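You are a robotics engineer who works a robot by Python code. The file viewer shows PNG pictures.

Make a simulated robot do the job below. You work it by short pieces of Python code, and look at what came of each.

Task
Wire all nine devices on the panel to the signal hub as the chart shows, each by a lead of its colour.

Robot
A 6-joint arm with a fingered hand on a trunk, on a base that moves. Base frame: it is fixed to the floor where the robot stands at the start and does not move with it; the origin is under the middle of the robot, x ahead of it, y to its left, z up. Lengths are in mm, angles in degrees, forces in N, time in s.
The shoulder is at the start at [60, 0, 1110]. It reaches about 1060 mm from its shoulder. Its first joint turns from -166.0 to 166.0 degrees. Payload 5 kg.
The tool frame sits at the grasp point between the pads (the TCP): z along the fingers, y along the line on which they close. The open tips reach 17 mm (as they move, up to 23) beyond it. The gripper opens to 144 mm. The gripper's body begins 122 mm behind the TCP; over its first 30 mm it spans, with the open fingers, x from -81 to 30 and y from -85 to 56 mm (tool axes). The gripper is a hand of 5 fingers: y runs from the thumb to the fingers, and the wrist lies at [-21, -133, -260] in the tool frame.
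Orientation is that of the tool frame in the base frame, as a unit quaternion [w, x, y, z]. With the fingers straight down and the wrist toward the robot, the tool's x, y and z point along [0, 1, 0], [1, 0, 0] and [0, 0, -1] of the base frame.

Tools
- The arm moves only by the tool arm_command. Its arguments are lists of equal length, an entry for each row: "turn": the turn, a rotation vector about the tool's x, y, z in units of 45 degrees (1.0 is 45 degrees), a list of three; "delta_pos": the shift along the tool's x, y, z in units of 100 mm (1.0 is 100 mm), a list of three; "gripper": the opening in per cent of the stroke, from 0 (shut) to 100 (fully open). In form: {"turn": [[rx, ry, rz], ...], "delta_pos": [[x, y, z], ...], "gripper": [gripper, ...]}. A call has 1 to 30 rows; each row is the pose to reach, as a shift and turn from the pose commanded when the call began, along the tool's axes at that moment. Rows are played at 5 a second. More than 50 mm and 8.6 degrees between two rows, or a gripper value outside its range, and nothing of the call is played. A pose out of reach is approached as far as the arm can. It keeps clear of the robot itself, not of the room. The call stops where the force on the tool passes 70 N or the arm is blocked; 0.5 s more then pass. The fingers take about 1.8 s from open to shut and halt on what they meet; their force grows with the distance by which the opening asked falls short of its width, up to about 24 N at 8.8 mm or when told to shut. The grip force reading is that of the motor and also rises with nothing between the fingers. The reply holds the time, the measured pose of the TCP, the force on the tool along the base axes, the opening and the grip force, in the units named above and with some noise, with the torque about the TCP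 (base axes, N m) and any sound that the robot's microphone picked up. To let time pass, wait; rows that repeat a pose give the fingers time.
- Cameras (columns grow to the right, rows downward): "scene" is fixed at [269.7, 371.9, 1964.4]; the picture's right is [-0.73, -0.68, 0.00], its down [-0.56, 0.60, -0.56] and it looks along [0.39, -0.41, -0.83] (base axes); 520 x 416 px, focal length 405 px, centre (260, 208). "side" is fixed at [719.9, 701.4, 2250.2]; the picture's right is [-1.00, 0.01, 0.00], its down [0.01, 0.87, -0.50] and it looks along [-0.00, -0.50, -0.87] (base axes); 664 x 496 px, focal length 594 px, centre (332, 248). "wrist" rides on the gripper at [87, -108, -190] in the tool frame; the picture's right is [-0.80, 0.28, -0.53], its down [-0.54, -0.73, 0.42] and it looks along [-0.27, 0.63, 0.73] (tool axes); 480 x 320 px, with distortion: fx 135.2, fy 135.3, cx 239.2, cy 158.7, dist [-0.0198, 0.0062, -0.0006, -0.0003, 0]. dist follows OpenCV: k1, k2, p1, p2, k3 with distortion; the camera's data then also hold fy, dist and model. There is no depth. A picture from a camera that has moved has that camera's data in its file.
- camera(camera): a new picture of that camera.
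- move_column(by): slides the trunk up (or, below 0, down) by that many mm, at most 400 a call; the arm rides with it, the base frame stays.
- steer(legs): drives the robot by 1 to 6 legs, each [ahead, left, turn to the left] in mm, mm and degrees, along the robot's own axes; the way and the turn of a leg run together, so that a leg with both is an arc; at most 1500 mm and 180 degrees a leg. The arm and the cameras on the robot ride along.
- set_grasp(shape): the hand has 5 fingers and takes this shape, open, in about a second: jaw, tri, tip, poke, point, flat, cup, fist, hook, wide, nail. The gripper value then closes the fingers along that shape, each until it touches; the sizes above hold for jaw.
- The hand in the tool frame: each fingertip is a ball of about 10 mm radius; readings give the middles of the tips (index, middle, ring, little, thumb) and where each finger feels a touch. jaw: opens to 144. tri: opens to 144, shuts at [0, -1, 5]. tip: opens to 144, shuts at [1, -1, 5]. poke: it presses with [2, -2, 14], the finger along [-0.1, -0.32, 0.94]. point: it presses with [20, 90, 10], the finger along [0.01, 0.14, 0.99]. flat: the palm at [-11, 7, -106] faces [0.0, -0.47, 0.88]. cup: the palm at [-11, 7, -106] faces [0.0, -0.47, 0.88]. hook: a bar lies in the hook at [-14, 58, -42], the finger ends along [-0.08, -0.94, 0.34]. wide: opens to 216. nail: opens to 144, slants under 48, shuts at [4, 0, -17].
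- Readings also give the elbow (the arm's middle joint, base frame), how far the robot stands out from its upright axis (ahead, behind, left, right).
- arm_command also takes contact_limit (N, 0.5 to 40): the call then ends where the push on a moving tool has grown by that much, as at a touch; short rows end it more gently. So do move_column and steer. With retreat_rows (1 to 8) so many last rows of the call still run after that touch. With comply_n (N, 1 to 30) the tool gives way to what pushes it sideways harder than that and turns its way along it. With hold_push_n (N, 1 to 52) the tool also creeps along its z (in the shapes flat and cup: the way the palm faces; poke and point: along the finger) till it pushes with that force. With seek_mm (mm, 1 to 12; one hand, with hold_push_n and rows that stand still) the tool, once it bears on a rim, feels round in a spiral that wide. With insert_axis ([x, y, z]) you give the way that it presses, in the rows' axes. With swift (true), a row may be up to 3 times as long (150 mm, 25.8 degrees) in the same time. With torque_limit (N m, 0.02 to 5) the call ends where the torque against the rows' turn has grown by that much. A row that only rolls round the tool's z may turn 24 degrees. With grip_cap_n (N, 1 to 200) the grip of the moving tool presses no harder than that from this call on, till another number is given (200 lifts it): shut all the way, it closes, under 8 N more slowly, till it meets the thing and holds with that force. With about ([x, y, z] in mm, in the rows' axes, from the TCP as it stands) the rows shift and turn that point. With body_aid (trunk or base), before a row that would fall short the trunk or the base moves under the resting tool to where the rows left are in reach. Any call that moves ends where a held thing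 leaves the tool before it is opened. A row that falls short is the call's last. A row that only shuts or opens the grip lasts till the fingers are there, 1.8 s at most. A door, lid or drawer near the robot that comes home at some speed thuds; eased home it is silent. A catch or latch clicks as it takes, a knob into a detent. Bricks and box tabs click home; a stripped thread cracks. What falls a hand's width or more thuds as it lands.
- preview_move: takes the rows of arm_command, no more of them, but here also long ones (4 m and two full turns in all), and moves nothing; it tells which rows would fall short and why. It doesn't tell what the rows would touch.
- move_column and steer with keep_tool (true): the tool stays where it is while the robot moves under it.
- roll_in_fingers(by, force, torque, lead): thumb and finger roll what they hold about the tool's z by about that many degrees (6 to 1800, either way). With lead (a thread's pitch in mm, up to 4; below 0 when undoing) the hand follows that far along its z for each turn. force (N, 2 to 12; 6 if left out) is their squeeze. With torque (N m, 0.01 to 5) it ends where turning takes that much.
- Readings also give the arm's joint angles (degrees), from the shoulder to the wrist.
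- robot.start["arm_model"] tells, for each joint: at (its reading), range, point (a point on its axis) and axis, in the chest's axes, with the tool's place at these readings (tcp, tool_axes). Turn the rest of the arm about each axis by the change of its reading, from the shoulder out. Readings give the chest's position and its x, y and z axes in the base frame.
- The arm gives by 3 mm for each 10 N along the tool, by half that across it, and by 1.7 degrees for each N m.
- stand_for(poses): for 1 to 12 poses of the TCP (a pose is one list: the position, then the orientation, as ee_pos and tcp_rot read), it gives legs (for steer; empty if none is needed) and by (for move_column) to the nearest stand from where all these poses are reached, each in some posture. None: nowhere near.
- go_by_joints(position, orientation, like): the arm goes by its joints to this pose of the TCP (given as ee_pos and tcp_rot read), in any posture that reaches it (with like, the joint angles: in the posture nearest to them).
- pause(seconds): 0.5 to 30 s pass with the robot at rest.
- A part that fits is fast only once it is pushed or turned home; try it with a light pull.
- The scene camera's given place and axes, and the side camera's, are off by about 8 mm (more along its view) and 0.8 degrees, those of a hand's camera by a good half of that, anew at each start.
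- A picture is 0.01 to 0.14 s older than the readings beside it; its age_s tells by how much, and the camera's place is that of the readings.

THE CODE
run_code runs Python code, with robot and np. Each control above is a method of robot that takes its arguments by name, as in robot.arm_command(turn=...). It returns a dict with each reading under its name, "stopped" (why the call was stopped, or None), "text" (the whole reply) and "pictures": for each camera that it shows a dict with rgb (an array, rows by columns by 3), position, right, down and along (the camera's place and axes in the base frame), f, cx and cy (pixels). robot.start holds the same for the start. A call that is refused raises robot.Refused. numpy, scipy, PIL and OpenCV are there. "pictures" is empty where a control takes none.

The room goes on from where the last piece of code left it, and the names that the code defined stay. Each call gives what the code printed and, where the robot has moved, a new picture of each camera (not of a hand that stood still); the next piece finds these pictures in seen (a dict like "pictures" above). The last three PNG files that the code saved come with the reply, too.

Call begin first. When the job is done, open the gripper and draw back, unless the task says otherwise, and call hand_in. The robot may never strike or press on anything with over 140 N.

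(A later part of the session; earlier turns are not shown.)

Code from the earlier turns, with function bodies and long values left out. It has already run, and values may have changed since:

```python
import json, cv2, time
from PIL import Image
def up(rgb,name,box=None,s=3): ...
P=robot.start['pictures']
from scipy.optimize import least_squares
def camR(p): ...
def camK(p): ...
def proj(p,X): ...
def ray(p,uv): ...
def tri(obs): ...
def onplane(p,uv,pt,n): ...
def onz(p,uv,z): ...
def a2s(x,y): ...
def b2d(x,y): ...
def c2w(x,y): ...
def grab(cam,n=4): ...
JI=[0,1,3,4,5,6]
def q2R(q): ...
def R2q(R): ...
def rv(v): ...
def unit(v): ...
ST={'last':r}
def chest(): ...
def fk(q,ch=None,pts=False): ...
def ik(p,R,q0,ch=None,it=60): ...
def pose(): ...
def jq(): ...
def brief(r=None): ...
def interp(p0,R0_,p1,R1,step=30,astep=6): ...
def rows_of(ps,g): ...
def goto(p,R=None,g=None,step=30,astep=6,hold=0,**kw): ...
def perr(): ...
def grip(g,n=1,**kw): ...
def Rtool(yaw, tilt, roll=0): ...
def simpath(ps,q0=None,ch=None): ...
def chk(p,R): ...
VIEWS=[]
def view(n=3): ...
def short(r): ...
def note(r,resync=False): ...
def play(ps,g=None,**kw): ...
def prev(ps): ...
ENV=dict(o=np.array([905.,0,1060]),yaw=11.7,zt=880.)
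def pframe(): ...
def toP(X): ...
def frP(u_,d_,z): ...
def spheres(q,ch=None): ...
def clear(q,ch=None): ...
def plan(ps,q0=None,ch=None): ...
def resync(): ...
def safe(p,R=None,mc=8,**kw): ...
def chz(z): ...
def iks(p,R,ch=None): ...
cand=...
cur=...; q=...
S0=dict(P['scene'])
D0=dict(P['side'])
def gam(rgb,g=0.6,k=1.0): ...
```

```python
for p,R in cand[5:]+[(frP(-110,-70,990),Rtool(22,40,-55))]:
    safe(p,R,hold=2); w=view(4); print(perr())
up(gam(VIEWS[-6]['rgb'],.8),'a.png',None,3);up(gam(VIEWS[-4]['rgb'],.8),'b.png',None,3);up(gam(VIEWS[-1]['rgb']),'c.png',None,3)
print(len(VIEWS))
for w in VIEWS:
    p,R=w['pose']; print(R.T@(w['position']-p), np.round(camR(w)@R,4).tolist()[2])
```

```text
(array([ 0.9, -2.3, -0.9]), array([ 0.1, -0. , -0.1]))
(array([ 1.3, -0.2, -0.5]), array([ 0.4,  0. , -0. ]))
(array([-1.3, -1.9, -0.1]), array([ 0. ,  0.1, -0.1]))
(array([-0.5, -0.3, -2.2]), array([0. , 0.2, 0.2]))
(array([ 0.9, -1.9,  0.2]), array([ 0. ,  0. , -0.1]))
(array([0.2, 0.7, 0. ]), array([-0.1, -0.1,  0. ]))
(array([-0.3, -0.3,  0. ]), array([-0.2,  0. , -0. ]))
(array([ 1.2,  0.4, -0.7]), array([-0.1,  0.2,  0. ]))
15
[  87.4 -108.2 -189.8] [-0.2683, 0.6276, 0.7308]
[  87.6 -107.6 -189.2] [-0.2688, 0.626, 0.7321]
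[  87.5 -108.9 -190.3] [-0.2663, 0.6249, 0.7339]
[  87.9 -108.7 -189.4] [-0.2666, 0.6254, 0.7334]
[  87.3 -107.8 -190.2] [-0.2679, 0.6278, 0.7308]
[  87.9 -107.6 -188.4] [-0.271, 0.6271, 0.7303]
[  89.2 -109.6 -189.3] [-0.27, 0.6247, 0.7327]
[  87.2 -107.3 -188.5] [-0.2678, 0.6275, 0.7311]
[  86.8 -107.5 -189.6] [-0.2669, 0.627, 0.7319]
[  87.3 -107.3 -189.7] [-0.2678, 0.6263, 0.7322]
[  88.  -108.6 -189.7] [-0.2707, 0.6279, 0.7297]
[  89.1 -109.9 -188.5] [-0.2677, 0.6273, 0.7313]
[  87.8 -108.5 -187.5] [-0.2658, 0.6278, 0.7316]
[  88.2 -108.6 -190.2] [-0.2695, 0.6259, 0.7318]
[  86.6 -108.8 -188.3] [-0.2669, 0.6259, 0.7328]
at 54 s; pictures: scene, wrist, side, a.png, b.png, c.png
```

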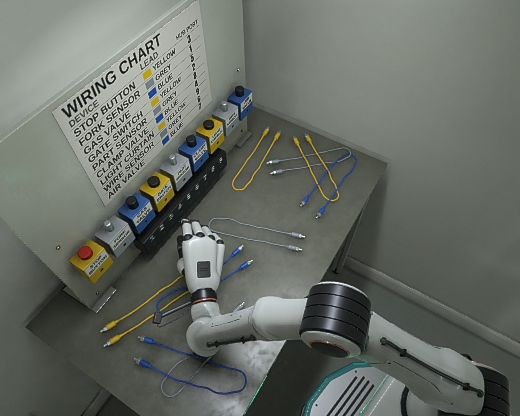

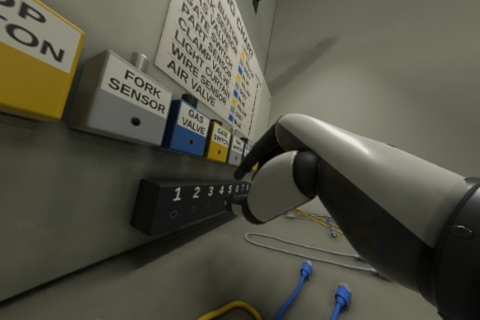

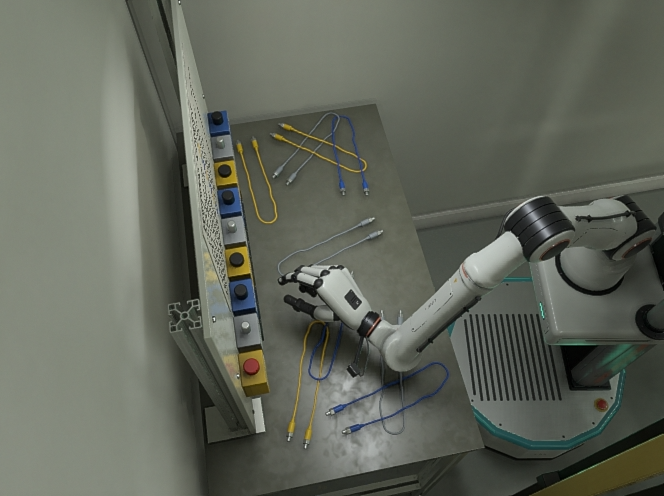

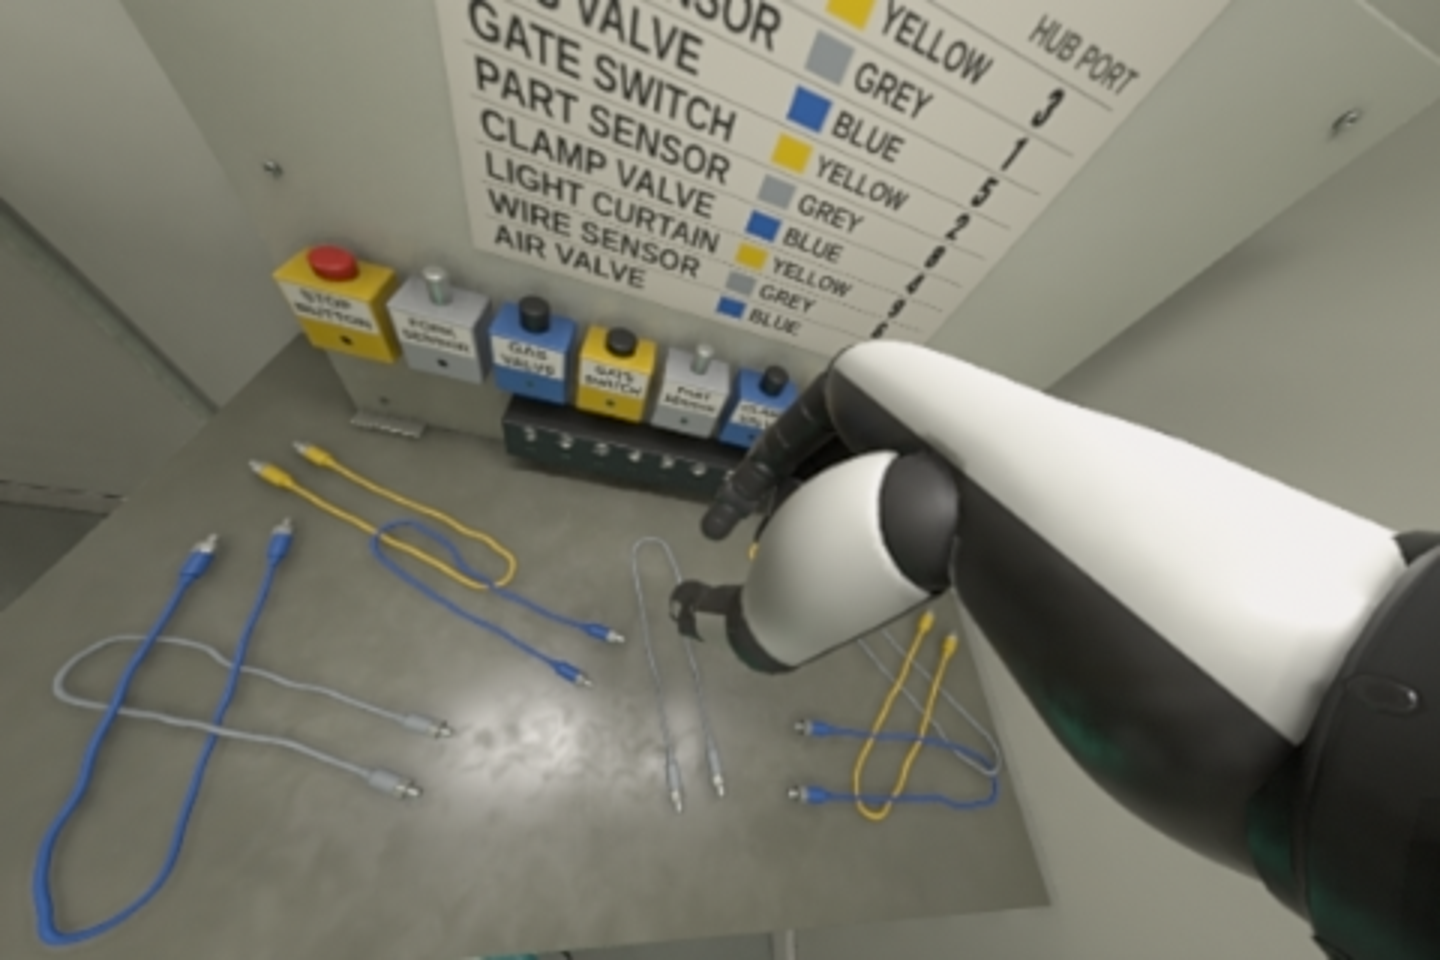

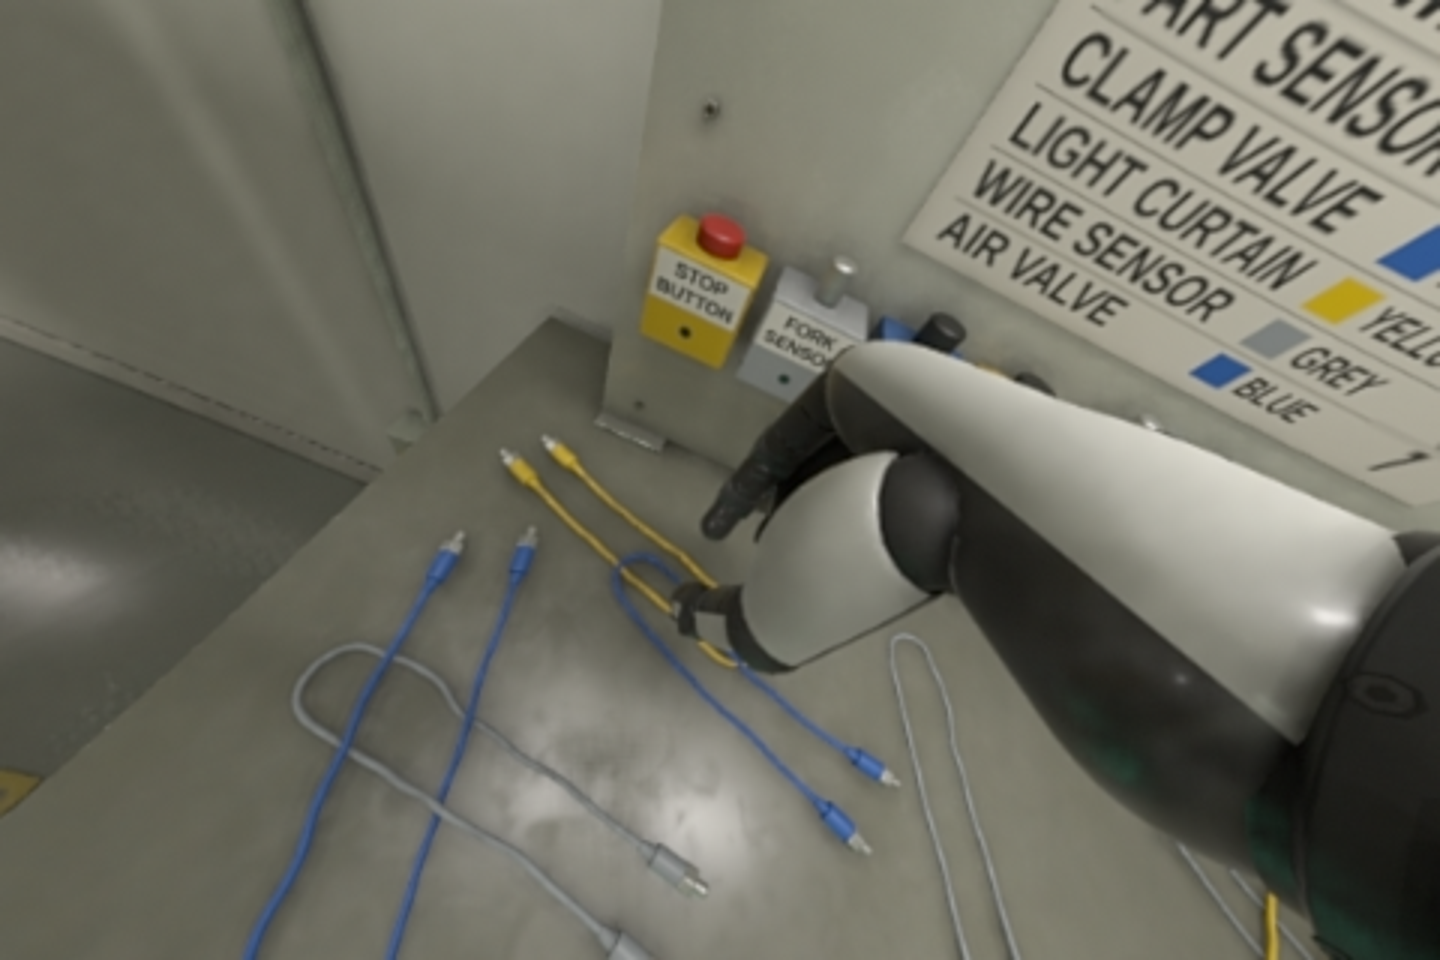

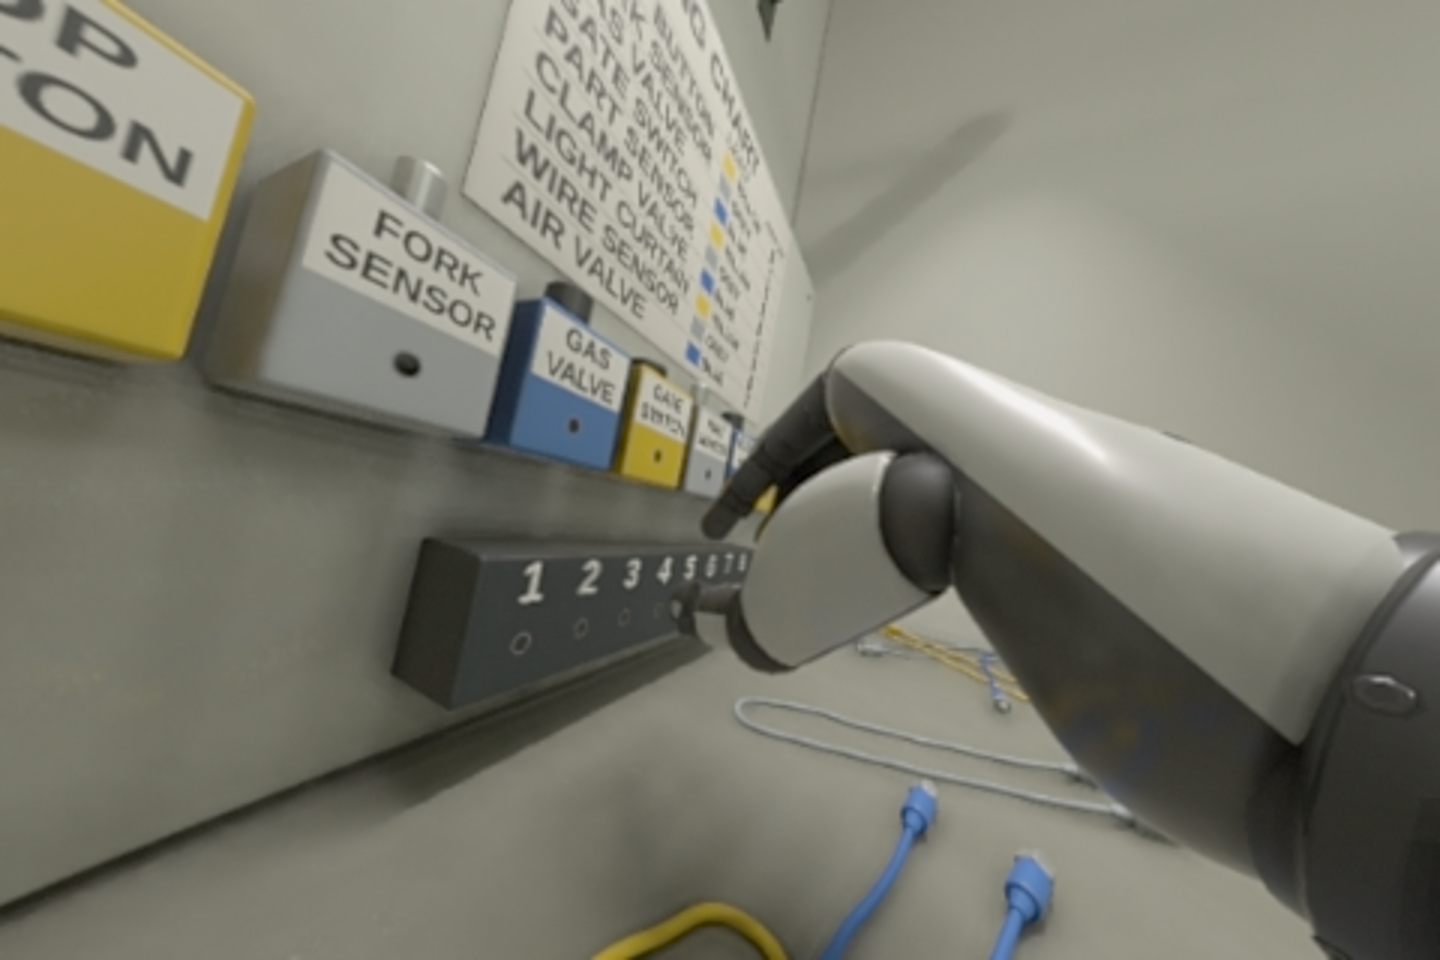

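```python
def z3(x,y): return ((x+.5)/3-.5,(y+.5)/3-.5)
OB={0:{'d3':(114,398),'d4':(248,382),'d5':(350,369),'d6':(434,358),'d7':(504,349),'d8':(564,342),'d9':(614,335)},
1:{'d3':(136,912),'d4':(304,720),'d5':(405,599),'d6':(478,512),'d7':(532,447),'d8':(574,398),'h1':(318,888)},
3:{'d3':(297,328),'d4':(528,411),'d5':(629,449),'d6':(687,469),'h1':(151,750),'h2':(355,693),'h3':(468,662),'h4':(542,641),'h5':(594,626),'h6':(633,616)},
4:{'d5':(425,371),'d6':(583,429),'d7':(660,457),'d8':(707,475),'h4':(123,763),'h5':(344,699),'h6':(463,665),'h7':(540,643),'h8':(594,628),'h9':(633,616)},
5:{'d6':(177,370),'d7':(505,433),'d8':(616,455),'d9':(674,466),'h8':(343,785),'h9':(465,715)},
9:{'d1':(346,340),'d2':(443,362),'d3':(530,383),'d4':(610,403),'d5':(684,421)},
11:{'d1':(684,332),'d2':(783,379)},
14:{'d2':(406,364),'d3':(574,425),'d4':(657,456),'d5':(707,474),'h1':(520,643),'h2':(581,628),'h3':(624,617)}}
def corr(p,c):
    q=dict(p);R=camR(p);R2=rv(np.radians(c[3:6]))@R
    q['position']=np.array(p['position'],float)+R.T@c[:3];q['right'],q['down'],q['along']=R2;return q
def sock(nm,g):
    # g: x0,y0,yaw,zd,pd,uh,dh,zh,ph
    a=np.radians(g[2]);d=np.array([np.cos(a),np.sin(a),0]);u=np.array([np.sin(a),-np.cos(a),0]);o=np.array([g[0],g[1],0]);k=int(nm[1])-5
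    return o+u*k*g[4]+[0,0,g[3]] if nm[0]=='d' else o+u*(g[5]+k*g[8])+d*g[6]+[0,0,g[7]]
def res(x):
    e=[]
    for v,o in OB.items():
        p=corr(VIEWS[v],x[:6])
        for nm,uv in o.items(): e+=list(proj(p,sock(nm,x[6:]))[0]-z3(*uv))
    return np.array(e)
s=least_squares(res,np.r_[np.zeros(6),905,0,11.7,1060,82,0,0,955,41])
print(np.round(s.x,2).tolist(),np.sqrt(np.mean(s.fun**2)));print(s.fun)
CW=s.x[:6];G=s.x[6:]
```

```text
[2.64, 1.19, 6.17, 0.6, -0.42, 0.2, 907.81, -8.08, 10.79, 1046.43, 82.06, -0.64, -0.96, 931.05, 42.1] 0.341763844619267
[-0.4 -0.  -0.2 -0.   0.3 -0.   0.3  0.   0.2  0.  -0.1 -0.2  0.1  0.   0.3 -0.2 -0.1  0.   0.2  0.1 -0.   0.3  0.2  0.4  0.4 -0.   0.3  0.4  0.1
 -0.6 -0.3 -0.3  0.2 -0.5  0.1 -0.1 -0.3 -0.9 -0.4 -0.7 -0.1 -0.6 -0.  -0.3  0.1 -0.1  0.  -0.3 -0.2  0.8 -0.5  0.5  0.   0.8  0.   0.5  0.4  0.4
 -0.1  0.5  0.1  0.6 -0.   0.7 -0.1  0.6  0.1  0.9  0.2  0.3 -0.5 -0.1 -0.1 -0.3 -0.4 -0.4 -0.1 -0.2  0.  -0.1 -0.6 -0.3 -0.7  0.1 -0.3  0.1 -0.2
 -0.1 -0.2 -0.2  0.7  0.   0.6  0.   0.1 -0.1 -0.1 -0.1  0.4 -0.2  0.6 -0.1  0.3  0.2 -0.   0.2  0.3  0.3]
at 54 s; pictures: none, as the robot has not moved
```

```python
ENV['o']=np.array([G[0],G[1],G[3]]);ENV['yaw']=G[2]
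HM=np.zeros((320,480),np.uint8)
cv2.fillPoly(HM,[np.array([(228,176),(250,145),(270,122),(285,109),(310,109),(360,129),(480,168),(480,320),(428,320),(400,290),(358,268),(333,232),(314,204),(262,229),(244,222),(218,212),(218,191)])],1)
def gray(p): 
    if 'g' not in p: p['g']=np.asarray(p['rgb'],np.float32).mean(2)
    return p['g']
def rect(p,o,e1,e2,n1,n2,s,col=False,mask=False):
    a,b=np.meshgrid((np.arange(n1)-(n1-1)/2)*s,(np.arange(n2)-(n2-1)/2)*s)
    X=o+a[...,None]*e1+b[...,None]*e2
    uv=proj(p,X.reshape(-1,3)).reshape(n2,n1,2).astype(np.float32)
    im=np.asarray(p['rgb'],np.float32) if col else gray(p)
    front=((X-p['position'])@camR(p)[2])>0.3*np.linalg.norm(X-p['position'],axis=2)
    uv[~front]=-100
    out=cv2.remap(im,uv[...,0],uv[...,1],cv2.INTER_CUBIC)
    if not mask: return out
    H,Wd=im.shape[:2]
    ok=(uv[...,0]>1)&(uv[...,0]<Wd-2)&(uv[...,1]>1)&(uv[...,1]<H-2)
    if Wd==480: ok&=cv2.remap(HM,uv[...,0],uv[...,1],cv2.INTER_NEAREST)==0
    return out,ok,uv
d_,u_=pframe();Zv=np.array([0,0,1.])
def save(a,name): Image.fromarray(np.clip(a,0,255).astype(np.uint8)).save(name)
L=[rect(corr(VIEWS[v],CW),frP(0,0,1010),u_,-Zv,800,240,1,True) for v in [0,3,5,9]]+[rect(S0,frP(0,0,1010),u_,-Zv,800,240,1,True)]
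save(np.vstack(L),'a.png')
L=[rect(corr(VIEWS[v],CW),frP(0,60,1330),u_,-Zv,450,250,2,True) for v in [0,1,9,11,8]]+[rect(S0,frP(0,60,1330),u_,-Zv,450,250,2,True)]
save(np.vstack([np.hstack(L[i:i+2]) for i in (0,2,4)]),'b.png')
L=[rect(corr(VIEWS[v],CW),frP(0,-200,872),u_,-d_,750,400,1.5,True) for v in [0,8,9,10]]+[rect(p,frP(0,-200,872),u_,-d_,750,400,1.5,True) for p in (S0,D0)]
save(np.vstack([np.hstack(L[i:i+2]) for i in (0,2,4)]),'c.png')
```

```text
at 54 s; pictures: a.png, b.png, c.png
```

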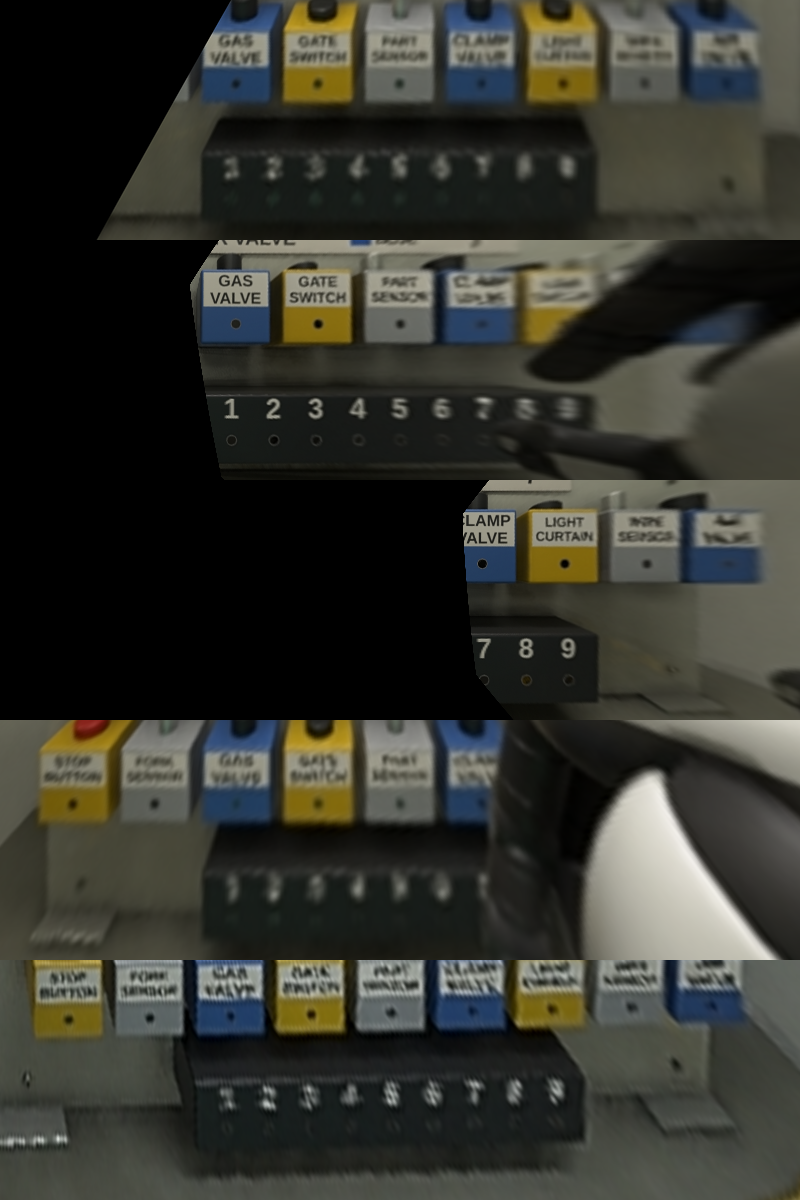

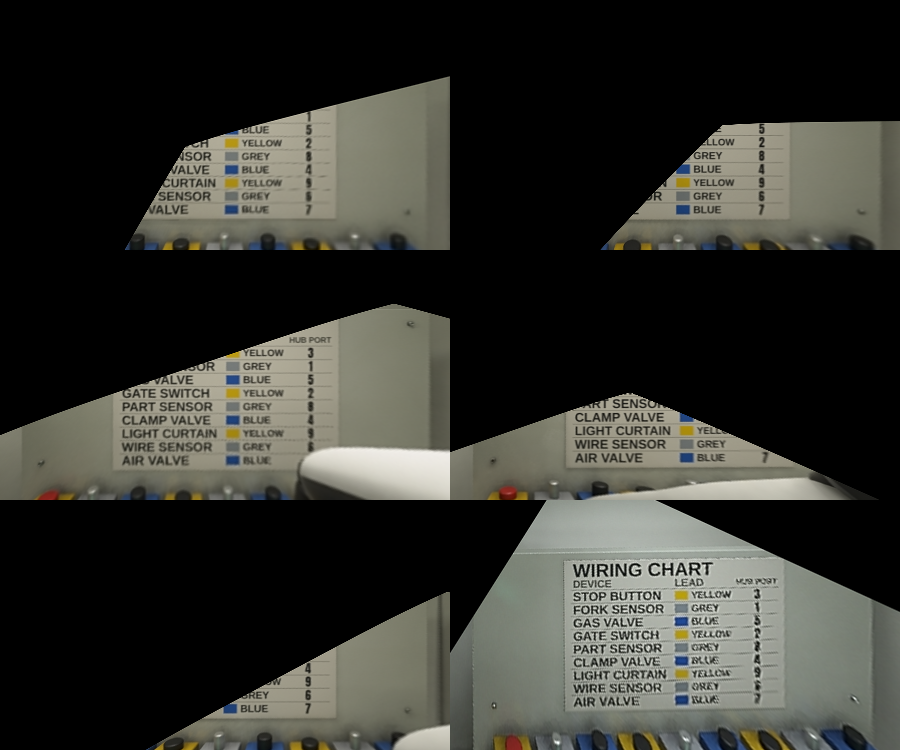

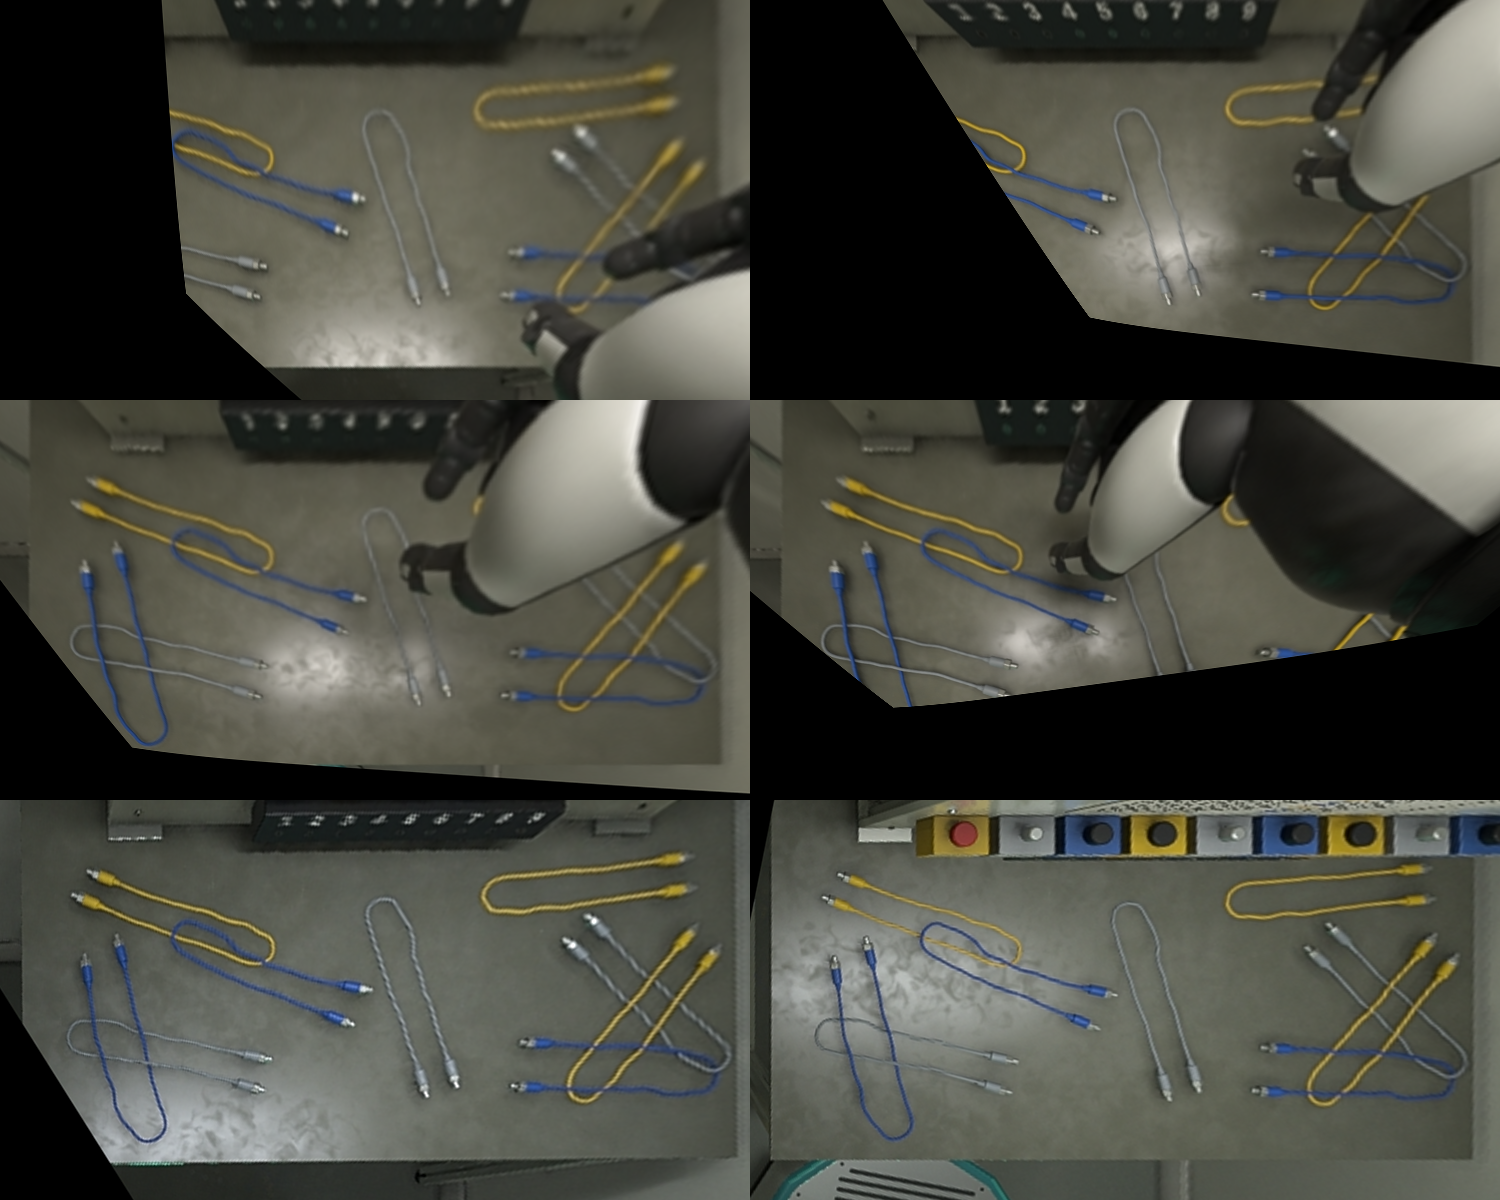

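```python
ALL=VIEWS[:15]+[P['wrist'],S0,D0]
CAL={'w':CW.copy(),'s':np.zeros(6),'d':np.zeros(6)}
def kind(p): return {480:'w',520:'s',664:'d'}[p['rgb'].shape[1]]
def cal(p): return corr(p,CAL[kind(p)])
FE=[]
for uu in range(-190,200,45):
    for zz in range(1165,1440,45): FE.append(dict(X=frP(uu,60,zz),e=(u_,-Zv),h=(26,20),t='chart'))
for k in range(1,10):
    FE.append(dict(X=frP((k-5)*82,0,1078),e=(u_,-Zv),h=(28,15),t='lab%d'%k))
    FE.append(dict(X=frP((k-5)*82,0,1046),e=(u_,-Zv),h=(13,11),t='d%d'%k))
    FE.append(dict(X=frP((k-5)*42,0,961),e=(u_,-Zv),h=(16,14),t='dig%d'%k))
def tp(x,y,z): return frP((x-374.5)*1.5,-200-(y-199.5)*1.5,z)
for x,y in [(103,86),(87,109),(119,161),(86,178),(248,264),(243,292),(347,196),(331,226),(415,290),(443,279),(525,252),(517,295),(670,153),(694,173),(655,73),(658,104),(583,138),(565,160)]:
    FE.append(dict(X=tp(x,y,872),e=(u_,-d_),h=(30,24),t='plug'))
for x,y in [(378,116),(485,108),(150,335),(78,243),(572,300),(262,160),(183,140),(97,228),(143,230),(100,257),(155,272),(595,254),(565,295),(710,268)]:
    FE.append(dict(X=tp(x,y,868),e=(u_,-d_),h=(28,28),t='cab'))
def match(f,cams,sr):
    s=1.0;n1,n2=2*f['h'][0]+1,2*f['h'][1]+1;C=[]
    for i,p in enumerate(cams):
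        R_=sr if kind(p)!='w' else min(sr,7)
        im,ok,uv=rect(p,f['X'],*f['e'],n1+2*R_,n2+2*R_,s,True,True)
        if not ok[R_-1:-R_+1,R_-1:-R_+1].all(): continue
        cy,cx=uv.shape[0]//2,uv.shape[1]//2
        sv=np.linalg.svd(np.array([uv[cy,cx+1]-uv[cy,cx],uv[cy+1,cx]-uv[cy,cx]]))[1]
        if sv[1]<0.13: continue
        C.append((sv[1]*(1 if kind(p)=='w' else .01),i,im,R_))
    if len(C)<2: return {}
    C.sort(key=lambda c:-c[0]);R_=C[0][3];ref=cv2.GaussianBlur(C[0][2],(0,0),1.2)[R_:-R_,R_:-R_]
    if ref.mean(2).std()<4: return {}
    out={}
    for sc,i,im,R_ in C:
        m=cv2.matchTemplate(cv2.GaussianBlur(im,(0,0),1.0),ref,cv2.TM_CCOEFF_NORMED);y,x=np.unravel_index(m.argmax(),m.shape)
        if m[y,x]<0.7 or not(0<y<m.shape[0]-1 and 0<x<m.shape[1]-1): continue
        dx=.5*(m[y,x-1]-m[y,x+1])/(m[y,x-1]-2*m[y,x]+m[y,x+1]);dy=.5*(m[y-1,x]-m[y+1,x])/(m[y-1,x]-2*m[y,x]+m[y+1,x])
        out[i]=proj(cams[i],f['X']+f['e'][0]*(x+dx-R_)+f['e'][1]*(y+dy-R_))[0]
    return out if len(out)>=3 else {}
from scipy.sparse import lil_matrix
def BA(base,free=0):
    F=[f for f in FE if f['obs']];nv=len(base);byv=[[(j,f['obs'][i]) for j,f in enumerate(F) if i in f['obs']] for i in range(nv)]
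    off=18+6*nv
    def res(x):
        X=x[off:].reshape(-1,3);e=[]
        for i,p in enumerate(base):
            if not byv[i]: continue
            k='wsd'.index(kind(p));c=x[6*k:6*k+6]+(x[18+6*i:24+6*i] if k==0 else 0)
            e.append((proj(corr(p,c),X[[j for j,_ in byv[i]]])-np.array([uv for _,uv in byv[i]])).ravel())
        e.append((x[18:off].reshape(-1,6)/np.array([1,1,1,.15,.15,.15])*(0.2 if free else 20)).ravel())
        return np.concatenate(e)
    x0=np.r_[CAL['w'],CAL['s'],CAL['d'],np.zeros(6*nv),np.concatenate([f['X'] for f in F])]
    s=least_squares(res,x0,loss='soft_l1',f_scale=0.3,max_nfev=25,x_scale='jac')
    return s,F,off
for it,sr in enumerate([18,8,5]):
    cams=[cal(p) for p in ALL]
    for f in FE: f['obs']=match(f,cams,sr)
    s,F,off=BA(ALL,free=1)
    for k,n in enumerate('wsd'): CAL[n]=s.x[6*k:6*k+6]
    for f,X in zip(F,s.x[off:].reshape(-1,3)): f['X']=X
    print(len(F),len(s.fun),'med',np.median(np.abs(s.fun[:-6*len(ALL)])).round(3),{k:np.round(v,2).tolist() for k,v in CAL.items()})
PV=s.x[18:off].reshape(-1,6);print(np.round(PV[:16],2).tolist())
for f in F:
    if f['t']!='chart':print(f['t'],toP(f['X']),len(f['obs']),end=' | ')
print(np.median([toP(f['X'])[1] for f in F if f['t']=='chart']))
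```

```text
68 872 med 0.041 {'w': [2.35, 2.97, 6.62, 0.47, -0.48, 0.11], 's': [3.69, 7.89, 15.04, 0.36, -0.14, -0.43], 'd': [1.44, -3.11, 0.88, 0.15, -0.21, 0.2]}
69 1100 med 0.043 {'w': [2.16, 3.84, 7.12, 0.44, -0.52, 0.13], 's': [4.5, 6.85, 16.16, 0.43, -0.12, -0.39], 'd': [4.41, -2.33, 1.76, 0.13, -0.11, 0.15]}
69 1090 med 0.044 {'w': [2.22, 3.94, 7.17, 0.44, -0.51, 0.12], 's': [4.46, 6.97, 16.24, 0.42, -0.13, -0.38], 'd': [2.81, -1.94, 1.31, 0.12, -0.17, 0.18]}
[[0.39, 0.03, -0.28, 0.02, 0.03, 0.07], [0.14, -0.1, 0.05, 0.01, -0.07, 0.09], [0.06, -0.17, 0.24, -0.05, -0.04, -0.05], [-0.48, -0.78, -0.19, 0.02, -0.1, 0.0], [-1.05, 0.12, -0.11, 0.1, -0.08, 0.02], [-0.11, -0.32, -0.16, -0.2, 0.25, -0.08], [0.68, -0.71, 0.62, 0.02, -0.02, 0.0], [-1.17, -0.15, -0.82, 0.01, 0.02, 0.05], [-0.8, 1.0, -0.32, -0.04, 0.07, -0.0], [-0.53, 0.55, 0.11, -0.04, 0.08, 0.05], [0.6, -0.03, 0.13, 0.06, 0.11, -0.04], [0.54, 0.12, 1.88, -0.0, 0.03, 0.02], [0.41, 0.02, -0.19, 0.1, -0.07, -0.09], [0.17, 0.37, 0.81, -0.03, -0.02, -0.02], [0.38, 0.1, -1.07, -0.04, -0.1, -0.03], [0.37, 0.01, -0.15, 0.03, -0.01, 0.0]]
lab1 [-326.4   -0.5 1073.8] 5 | d1 [-326.5   -0.9 1042.7] 5 | dig1 [-167.1   -0.4  961.5] 11 | lab2 [-243.9   -0.8 1075.1] 6 | d2 [-246.    -1.  1044.6] 6 | dig2 [-125.9   -0.6  961.9] 11 | lab3 [-163.8   -0.7 1077.1] 8 | d3 [-164.1   -1.2 1045.5] 10 | dig3 [-84.6  -0.6 962. ] 10 | lab4 [ -82.6   -0.6 1077.5] 10 | d4 [ -82.8   -1.  1045.9] 11 | dig4 [-40.2  -0.7 961.1] 9 | lab5 [   1.7   -0.4 1076.9] 12 | d5 [  -1.3   -0.9 1041.8] 11 | dig5 [ -1.   -0.5 958.7] 10 | lab6 [  80.6   -0.3 1073.2] 8 | d6 [  79.8   -0.7 1046.8] 9 | dig6 [ 40.8  -0.3 958.3] 10 | lab7 [ 160.1   -0.2 1077.7] 9 | d7 [ 160.    -0.6 1046.2] 9 | dig7 [ 82.2  -0.3 958.4] 8 | lab8 [ 250.7    0.  1076.3] 9 | d8 [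 250.3   -0.2 1044.3] 8 | dig8 [123.   -0.2 963. ] 9 | lab9 [ 333.7    0.3 1076.5] 6 | dig9 [164.4   0.  963. ] 9 | plug [-401.4  -29.9  870.8] 6 | plug [-424.4  -63.9  870.9] 5 | plug [-383.4 -143.8  868.7] 4 | plug [-428.8 -166.4  869.8] 5 | plug [-195.7 -342.9  872.4] 3 | plug [ -40.7 -199.8  872.9] 8 | plug [ -64.9 -245.4  872.7] 3 | plug [ 222.2 -281.9  871.3] 5 | plug [ 210.7 -345.4  871.2] 5 | plug [ 441.2 -128.7  869.5] 4 | plug [420.6 -13.3 873.9] 4 | plug [425.8 -57.3 871.3] 4 | plug [ 315.8 -109.5  872.4] 6 | cab [  1.  -73.3 864.4] 4 | cab [162.  -61.4 863.5] 9 | cab [ 292.8 -353.4  864.4] 5 | cab [-167.9 -140.7  863.6] 6 | cab [-412.2 -239.3  865.5] 3 | cab [-348.4 -250.1  864.3] 3 | cab [-411.6 -284.   863. ] 3 | cab [-328.6 -309.2  868.3] 3 | cab [ 326.5 -285.   864.8] 6 | cab [ 282.3 -346.1  864.3] 6 | cab [ 496.  -305.3  868. ] 4 | 47.558547404780434
at 54 s; pictures: none, as the robot has not moved
```

```python
CAMS=[corr(p,CAL[kind(p)]+(PV[i] if kind(p)=='w' else 0)) for i,p in enumerate(ALL)]
Q=np.array([toP(f['X']) for f in F if f['t'][:3] in('lab','dig')]);k=np.polyfit(Q[:,0],Q[:,1],1);print(k)
ENV['o']=frP(0,k[1],1046);ENV['yaw']+=np.degrees(k[0]);d_,u_=pframe();ENV['zt']=862.;print(ENV)
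rows=[]
for z,pitch in [(1046,82),(931,42)]:
    row=[]
    for k in range(-4,5):
        X=frP(k*pitch,0,z);acc=0;ws=0
        for p in CAMS[:16]:
            im,ok,uv=rect(p,X,u_,-Zv,121,121,0.2,True,True)
            if not ok.all(): continue
            sv=np.linalg.svd(np.array([uv[60,61]-uv[60,60],uv[61,60]-uv[60,60]])/0.2)[1];w=sv[1]**4
            acc=acc+w*im/im.mean();ws+=w
        im=acc/ws*110;g=im.mean(2).astype(np.float32)
        # centre by point symmetry
        best=None
        gg=np.hypot(cv2.Sobel(cv2.GaussianBlur(g,(0,0),2),-1,1,0),cv2.Sobel(cv2.GaussianBlur(g,(0,0),2),-1,0,1))
        t=gg[20:101,20:101][::-1,::-1].copy();m=cv2.matchTemplate(gg,t,cv2.TM_CCOEFF_NORMED);y,x=np.unravel_index(m.argmax(),m.shape)
        print(k+5,round(k*pitch+(x-20)*.1,1),round(z-(y-20)*.1,1),end=' | ')
        im[60,::4]=255;im[::4,60]=255;row.append(im)
    print();rows.append(np.hstack(row))
save(np.vstack(rows),'a.png')
L=[]
for X,vs in [(frP(-41,-200,871),[14,10,13,8]),(frP(-195,-343,871),[11,9,12,0]),(frP(316,-110,871),[6,5,7,8])]:
    L.append(np.hstack([gam(rect(CAMS[v],X,u_,-d_,350,350,0.25,True).clip(0,255),.8) for v in vs]))
save(np.vstack(L),'b.png')
```

```text
[ 0.  -0.4]
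{'o': array([ 907.4,   -8.2, 1046. ]), 'yaw': np.float64(10.867614690562402), 'zt': 862.0}
1 -327.5 1044.0 | 2 -245.3 1044.1 | 3 -163.4 1044.3 | 4 -81.5 1044.3 | 5 0.4 1044.4 | 6 82.4 1044.5 | 7 164.2 1044.7 | 8 245.8 1044.8 | 9 327.4 1044.8 | 
1 -167.5 929.0 | 2 -125.4 929.1 | 3 -83.4 929.0 | 4 -41.3 929.3 | 5 0.3 929.2 | 6 42.2 929.4 | 7 84.5 929.6 | 8 126.5 929.5 | 9 168.1 929.8 |
at 54 s; pictures: a.png, b.png
```

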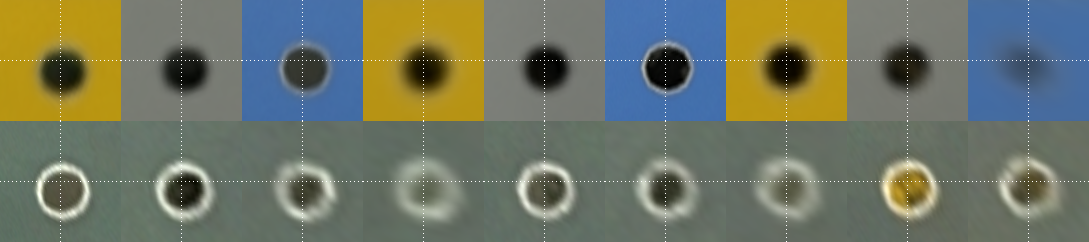

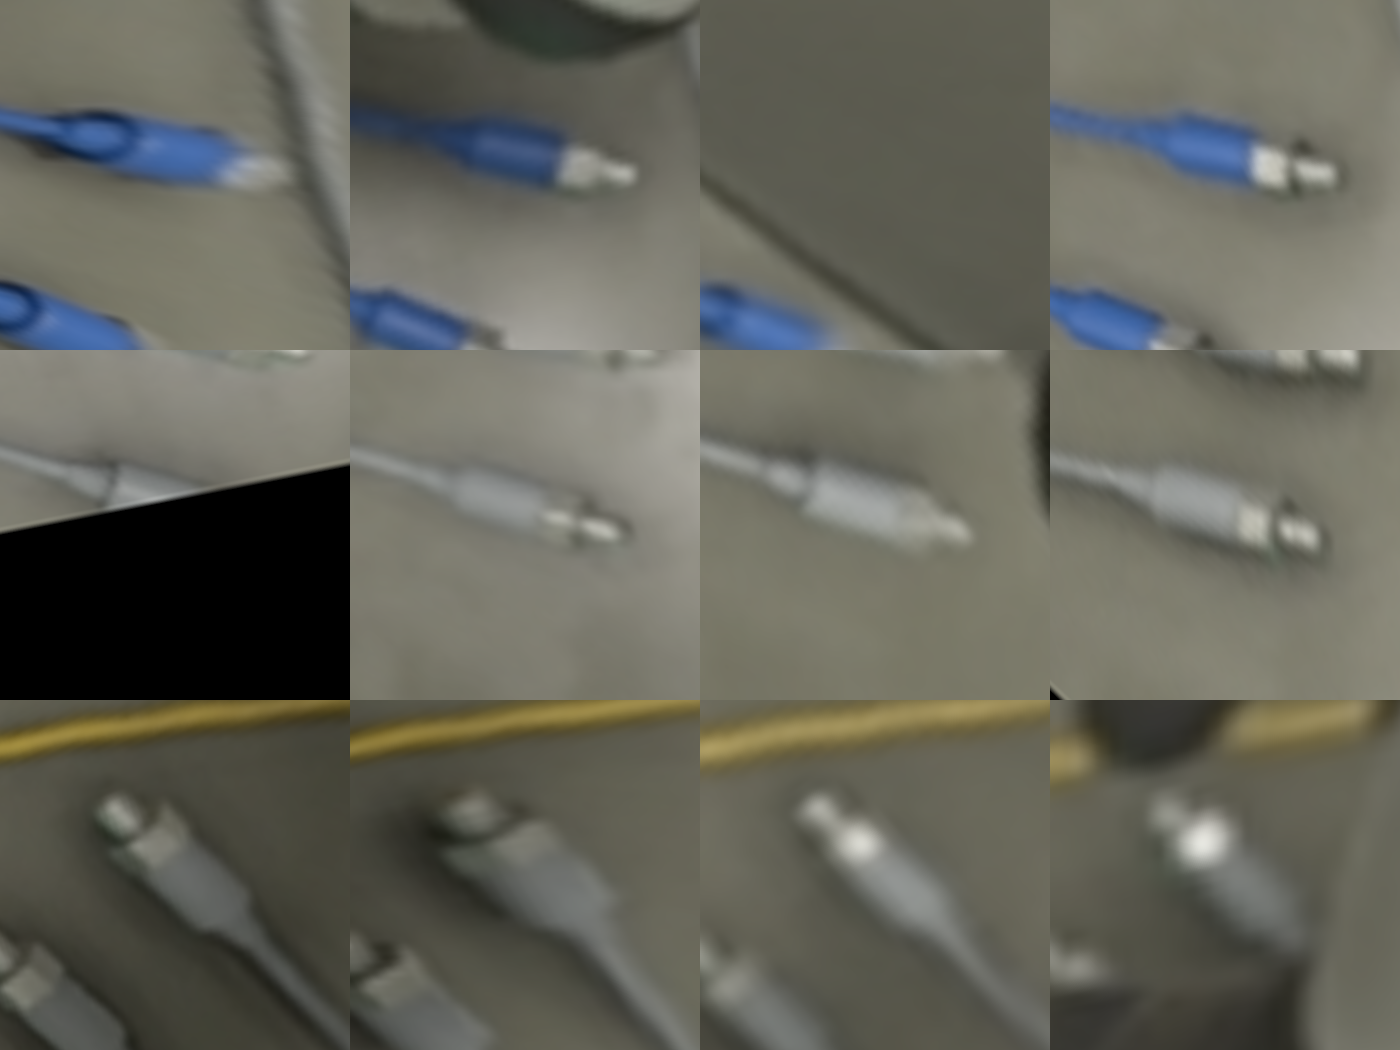

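```python
PY=float(ENV['yaw'])
def SK(nm):
    k=int(nm[1])-5
    return frP(0.4+82*k,0,1044.4+0.1*k) if nm[0]=='d' else frP(0.4+42*k,0,929.3+0.1*k)
def RT(h,tilt=30,roll=0): return Rtool(PY+h,tilt,roll)
def hdir(h): a=np.radians(PY+h); return np.array([np.cos(a),np.sin(a),0])
def shot(n=3,cams=('wrist','side','scene')):
    note(robot.pause(seconds=0.5)); out={}
    for c in cams:
        out[c]=cal(grab(c,n))
    out['pose']=pose(); out['r']=ST['last']; ST['shot']=out; return out
def grid(im,u0,d0,s,step=10,lab=2):
    im=np.ascontiguousarray(np.clip(im,0,255).astype(np.uint8));H,Wd=im.shape[:2]
    us=np.arange(np.ceil((u0-Wd/2*s)/step),np.floor((u0+Wd/2*s)/step)+1)*step;ds=np.arange(np.ceil((d0-H/2*s)/step),np.floor((d0+H/2*s)/step)+1)*step
    for u in us:
        x=int(round((u-u0)/s+(Wd-1)/2))
        for d in ds:
            y=int(round(-(d-d0)/s+(H-1)/2)); cv2.circle(im,(x,y),1,(255,80,80),-1)
        if round(u/step)%lab==0: cv2.putText(im,'%d'%u,(x-16,12),0,0.4,(255,255,255),1,cv2.LINE_AA)
    for d in ds:
        if round(d/step)%lab==0: cv2.putText(im,'%d'%d,(0,int(-(d-d0)/s+(H-1)/2)+4),0,0.4,(255,255,255),1,cv2.LINE_AA)
    return im
def top(u,d,sh=None,name='t.png',n=480,s=0.25,z=869,marks=[]):
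    sh=sh or ST['shot'];L=[]
    for c in ('wrist','side','scene'):
        if c not in sh: continue
        im=grid(gam(rect(sh[c],frP(u,d,z),u_,-d_,n,n,s,True).clip(0,255),.8),u,d,s)
        for m in marks: cv2.drawMarker(im,(int((m[0]-u)/s+(n-1)/2),int(-(m[1]-d)/s+(n-1)/2)),(0,255,0),cv2.MARKER_CROSS,9,1)
        L.append(im)
    save(np.hstack(L),name)
def overview(name='o.png',cam='side',sh=None):
    sh=sh or ST['shot']
    save(grid(gam(rect(sh[cam],frP(0,-200,866),u_,-d_,1400,660,0.8,True).clip(0,255),.8),0,-200,0.8,50,2),name)
safe(frP(-200,-160,1020),RT(10,30,-15))
safe(frP(-380,-140,1000),RT(40,10))
safe(frP(-420,-80,930),RT(70,30),hold=2);brief()
sh=shot();top(-420,-55);overview()
```

```text
t 60.9 p [749.3, 388.2, 929.4] F [-0.4, 0.4, 0.1] w 29.0 gf 0.1 q [-26.1, 37.4, 0.0, 90.5, -15.3, 6.9, 56.9]  {'mean force': [-0.02, 0.37, -0.21], "joints allow a turn about the tool's z of": [80.0, 0.0]}
at 61 s; pictures: scene, wrist, side, t.png, o.png
```

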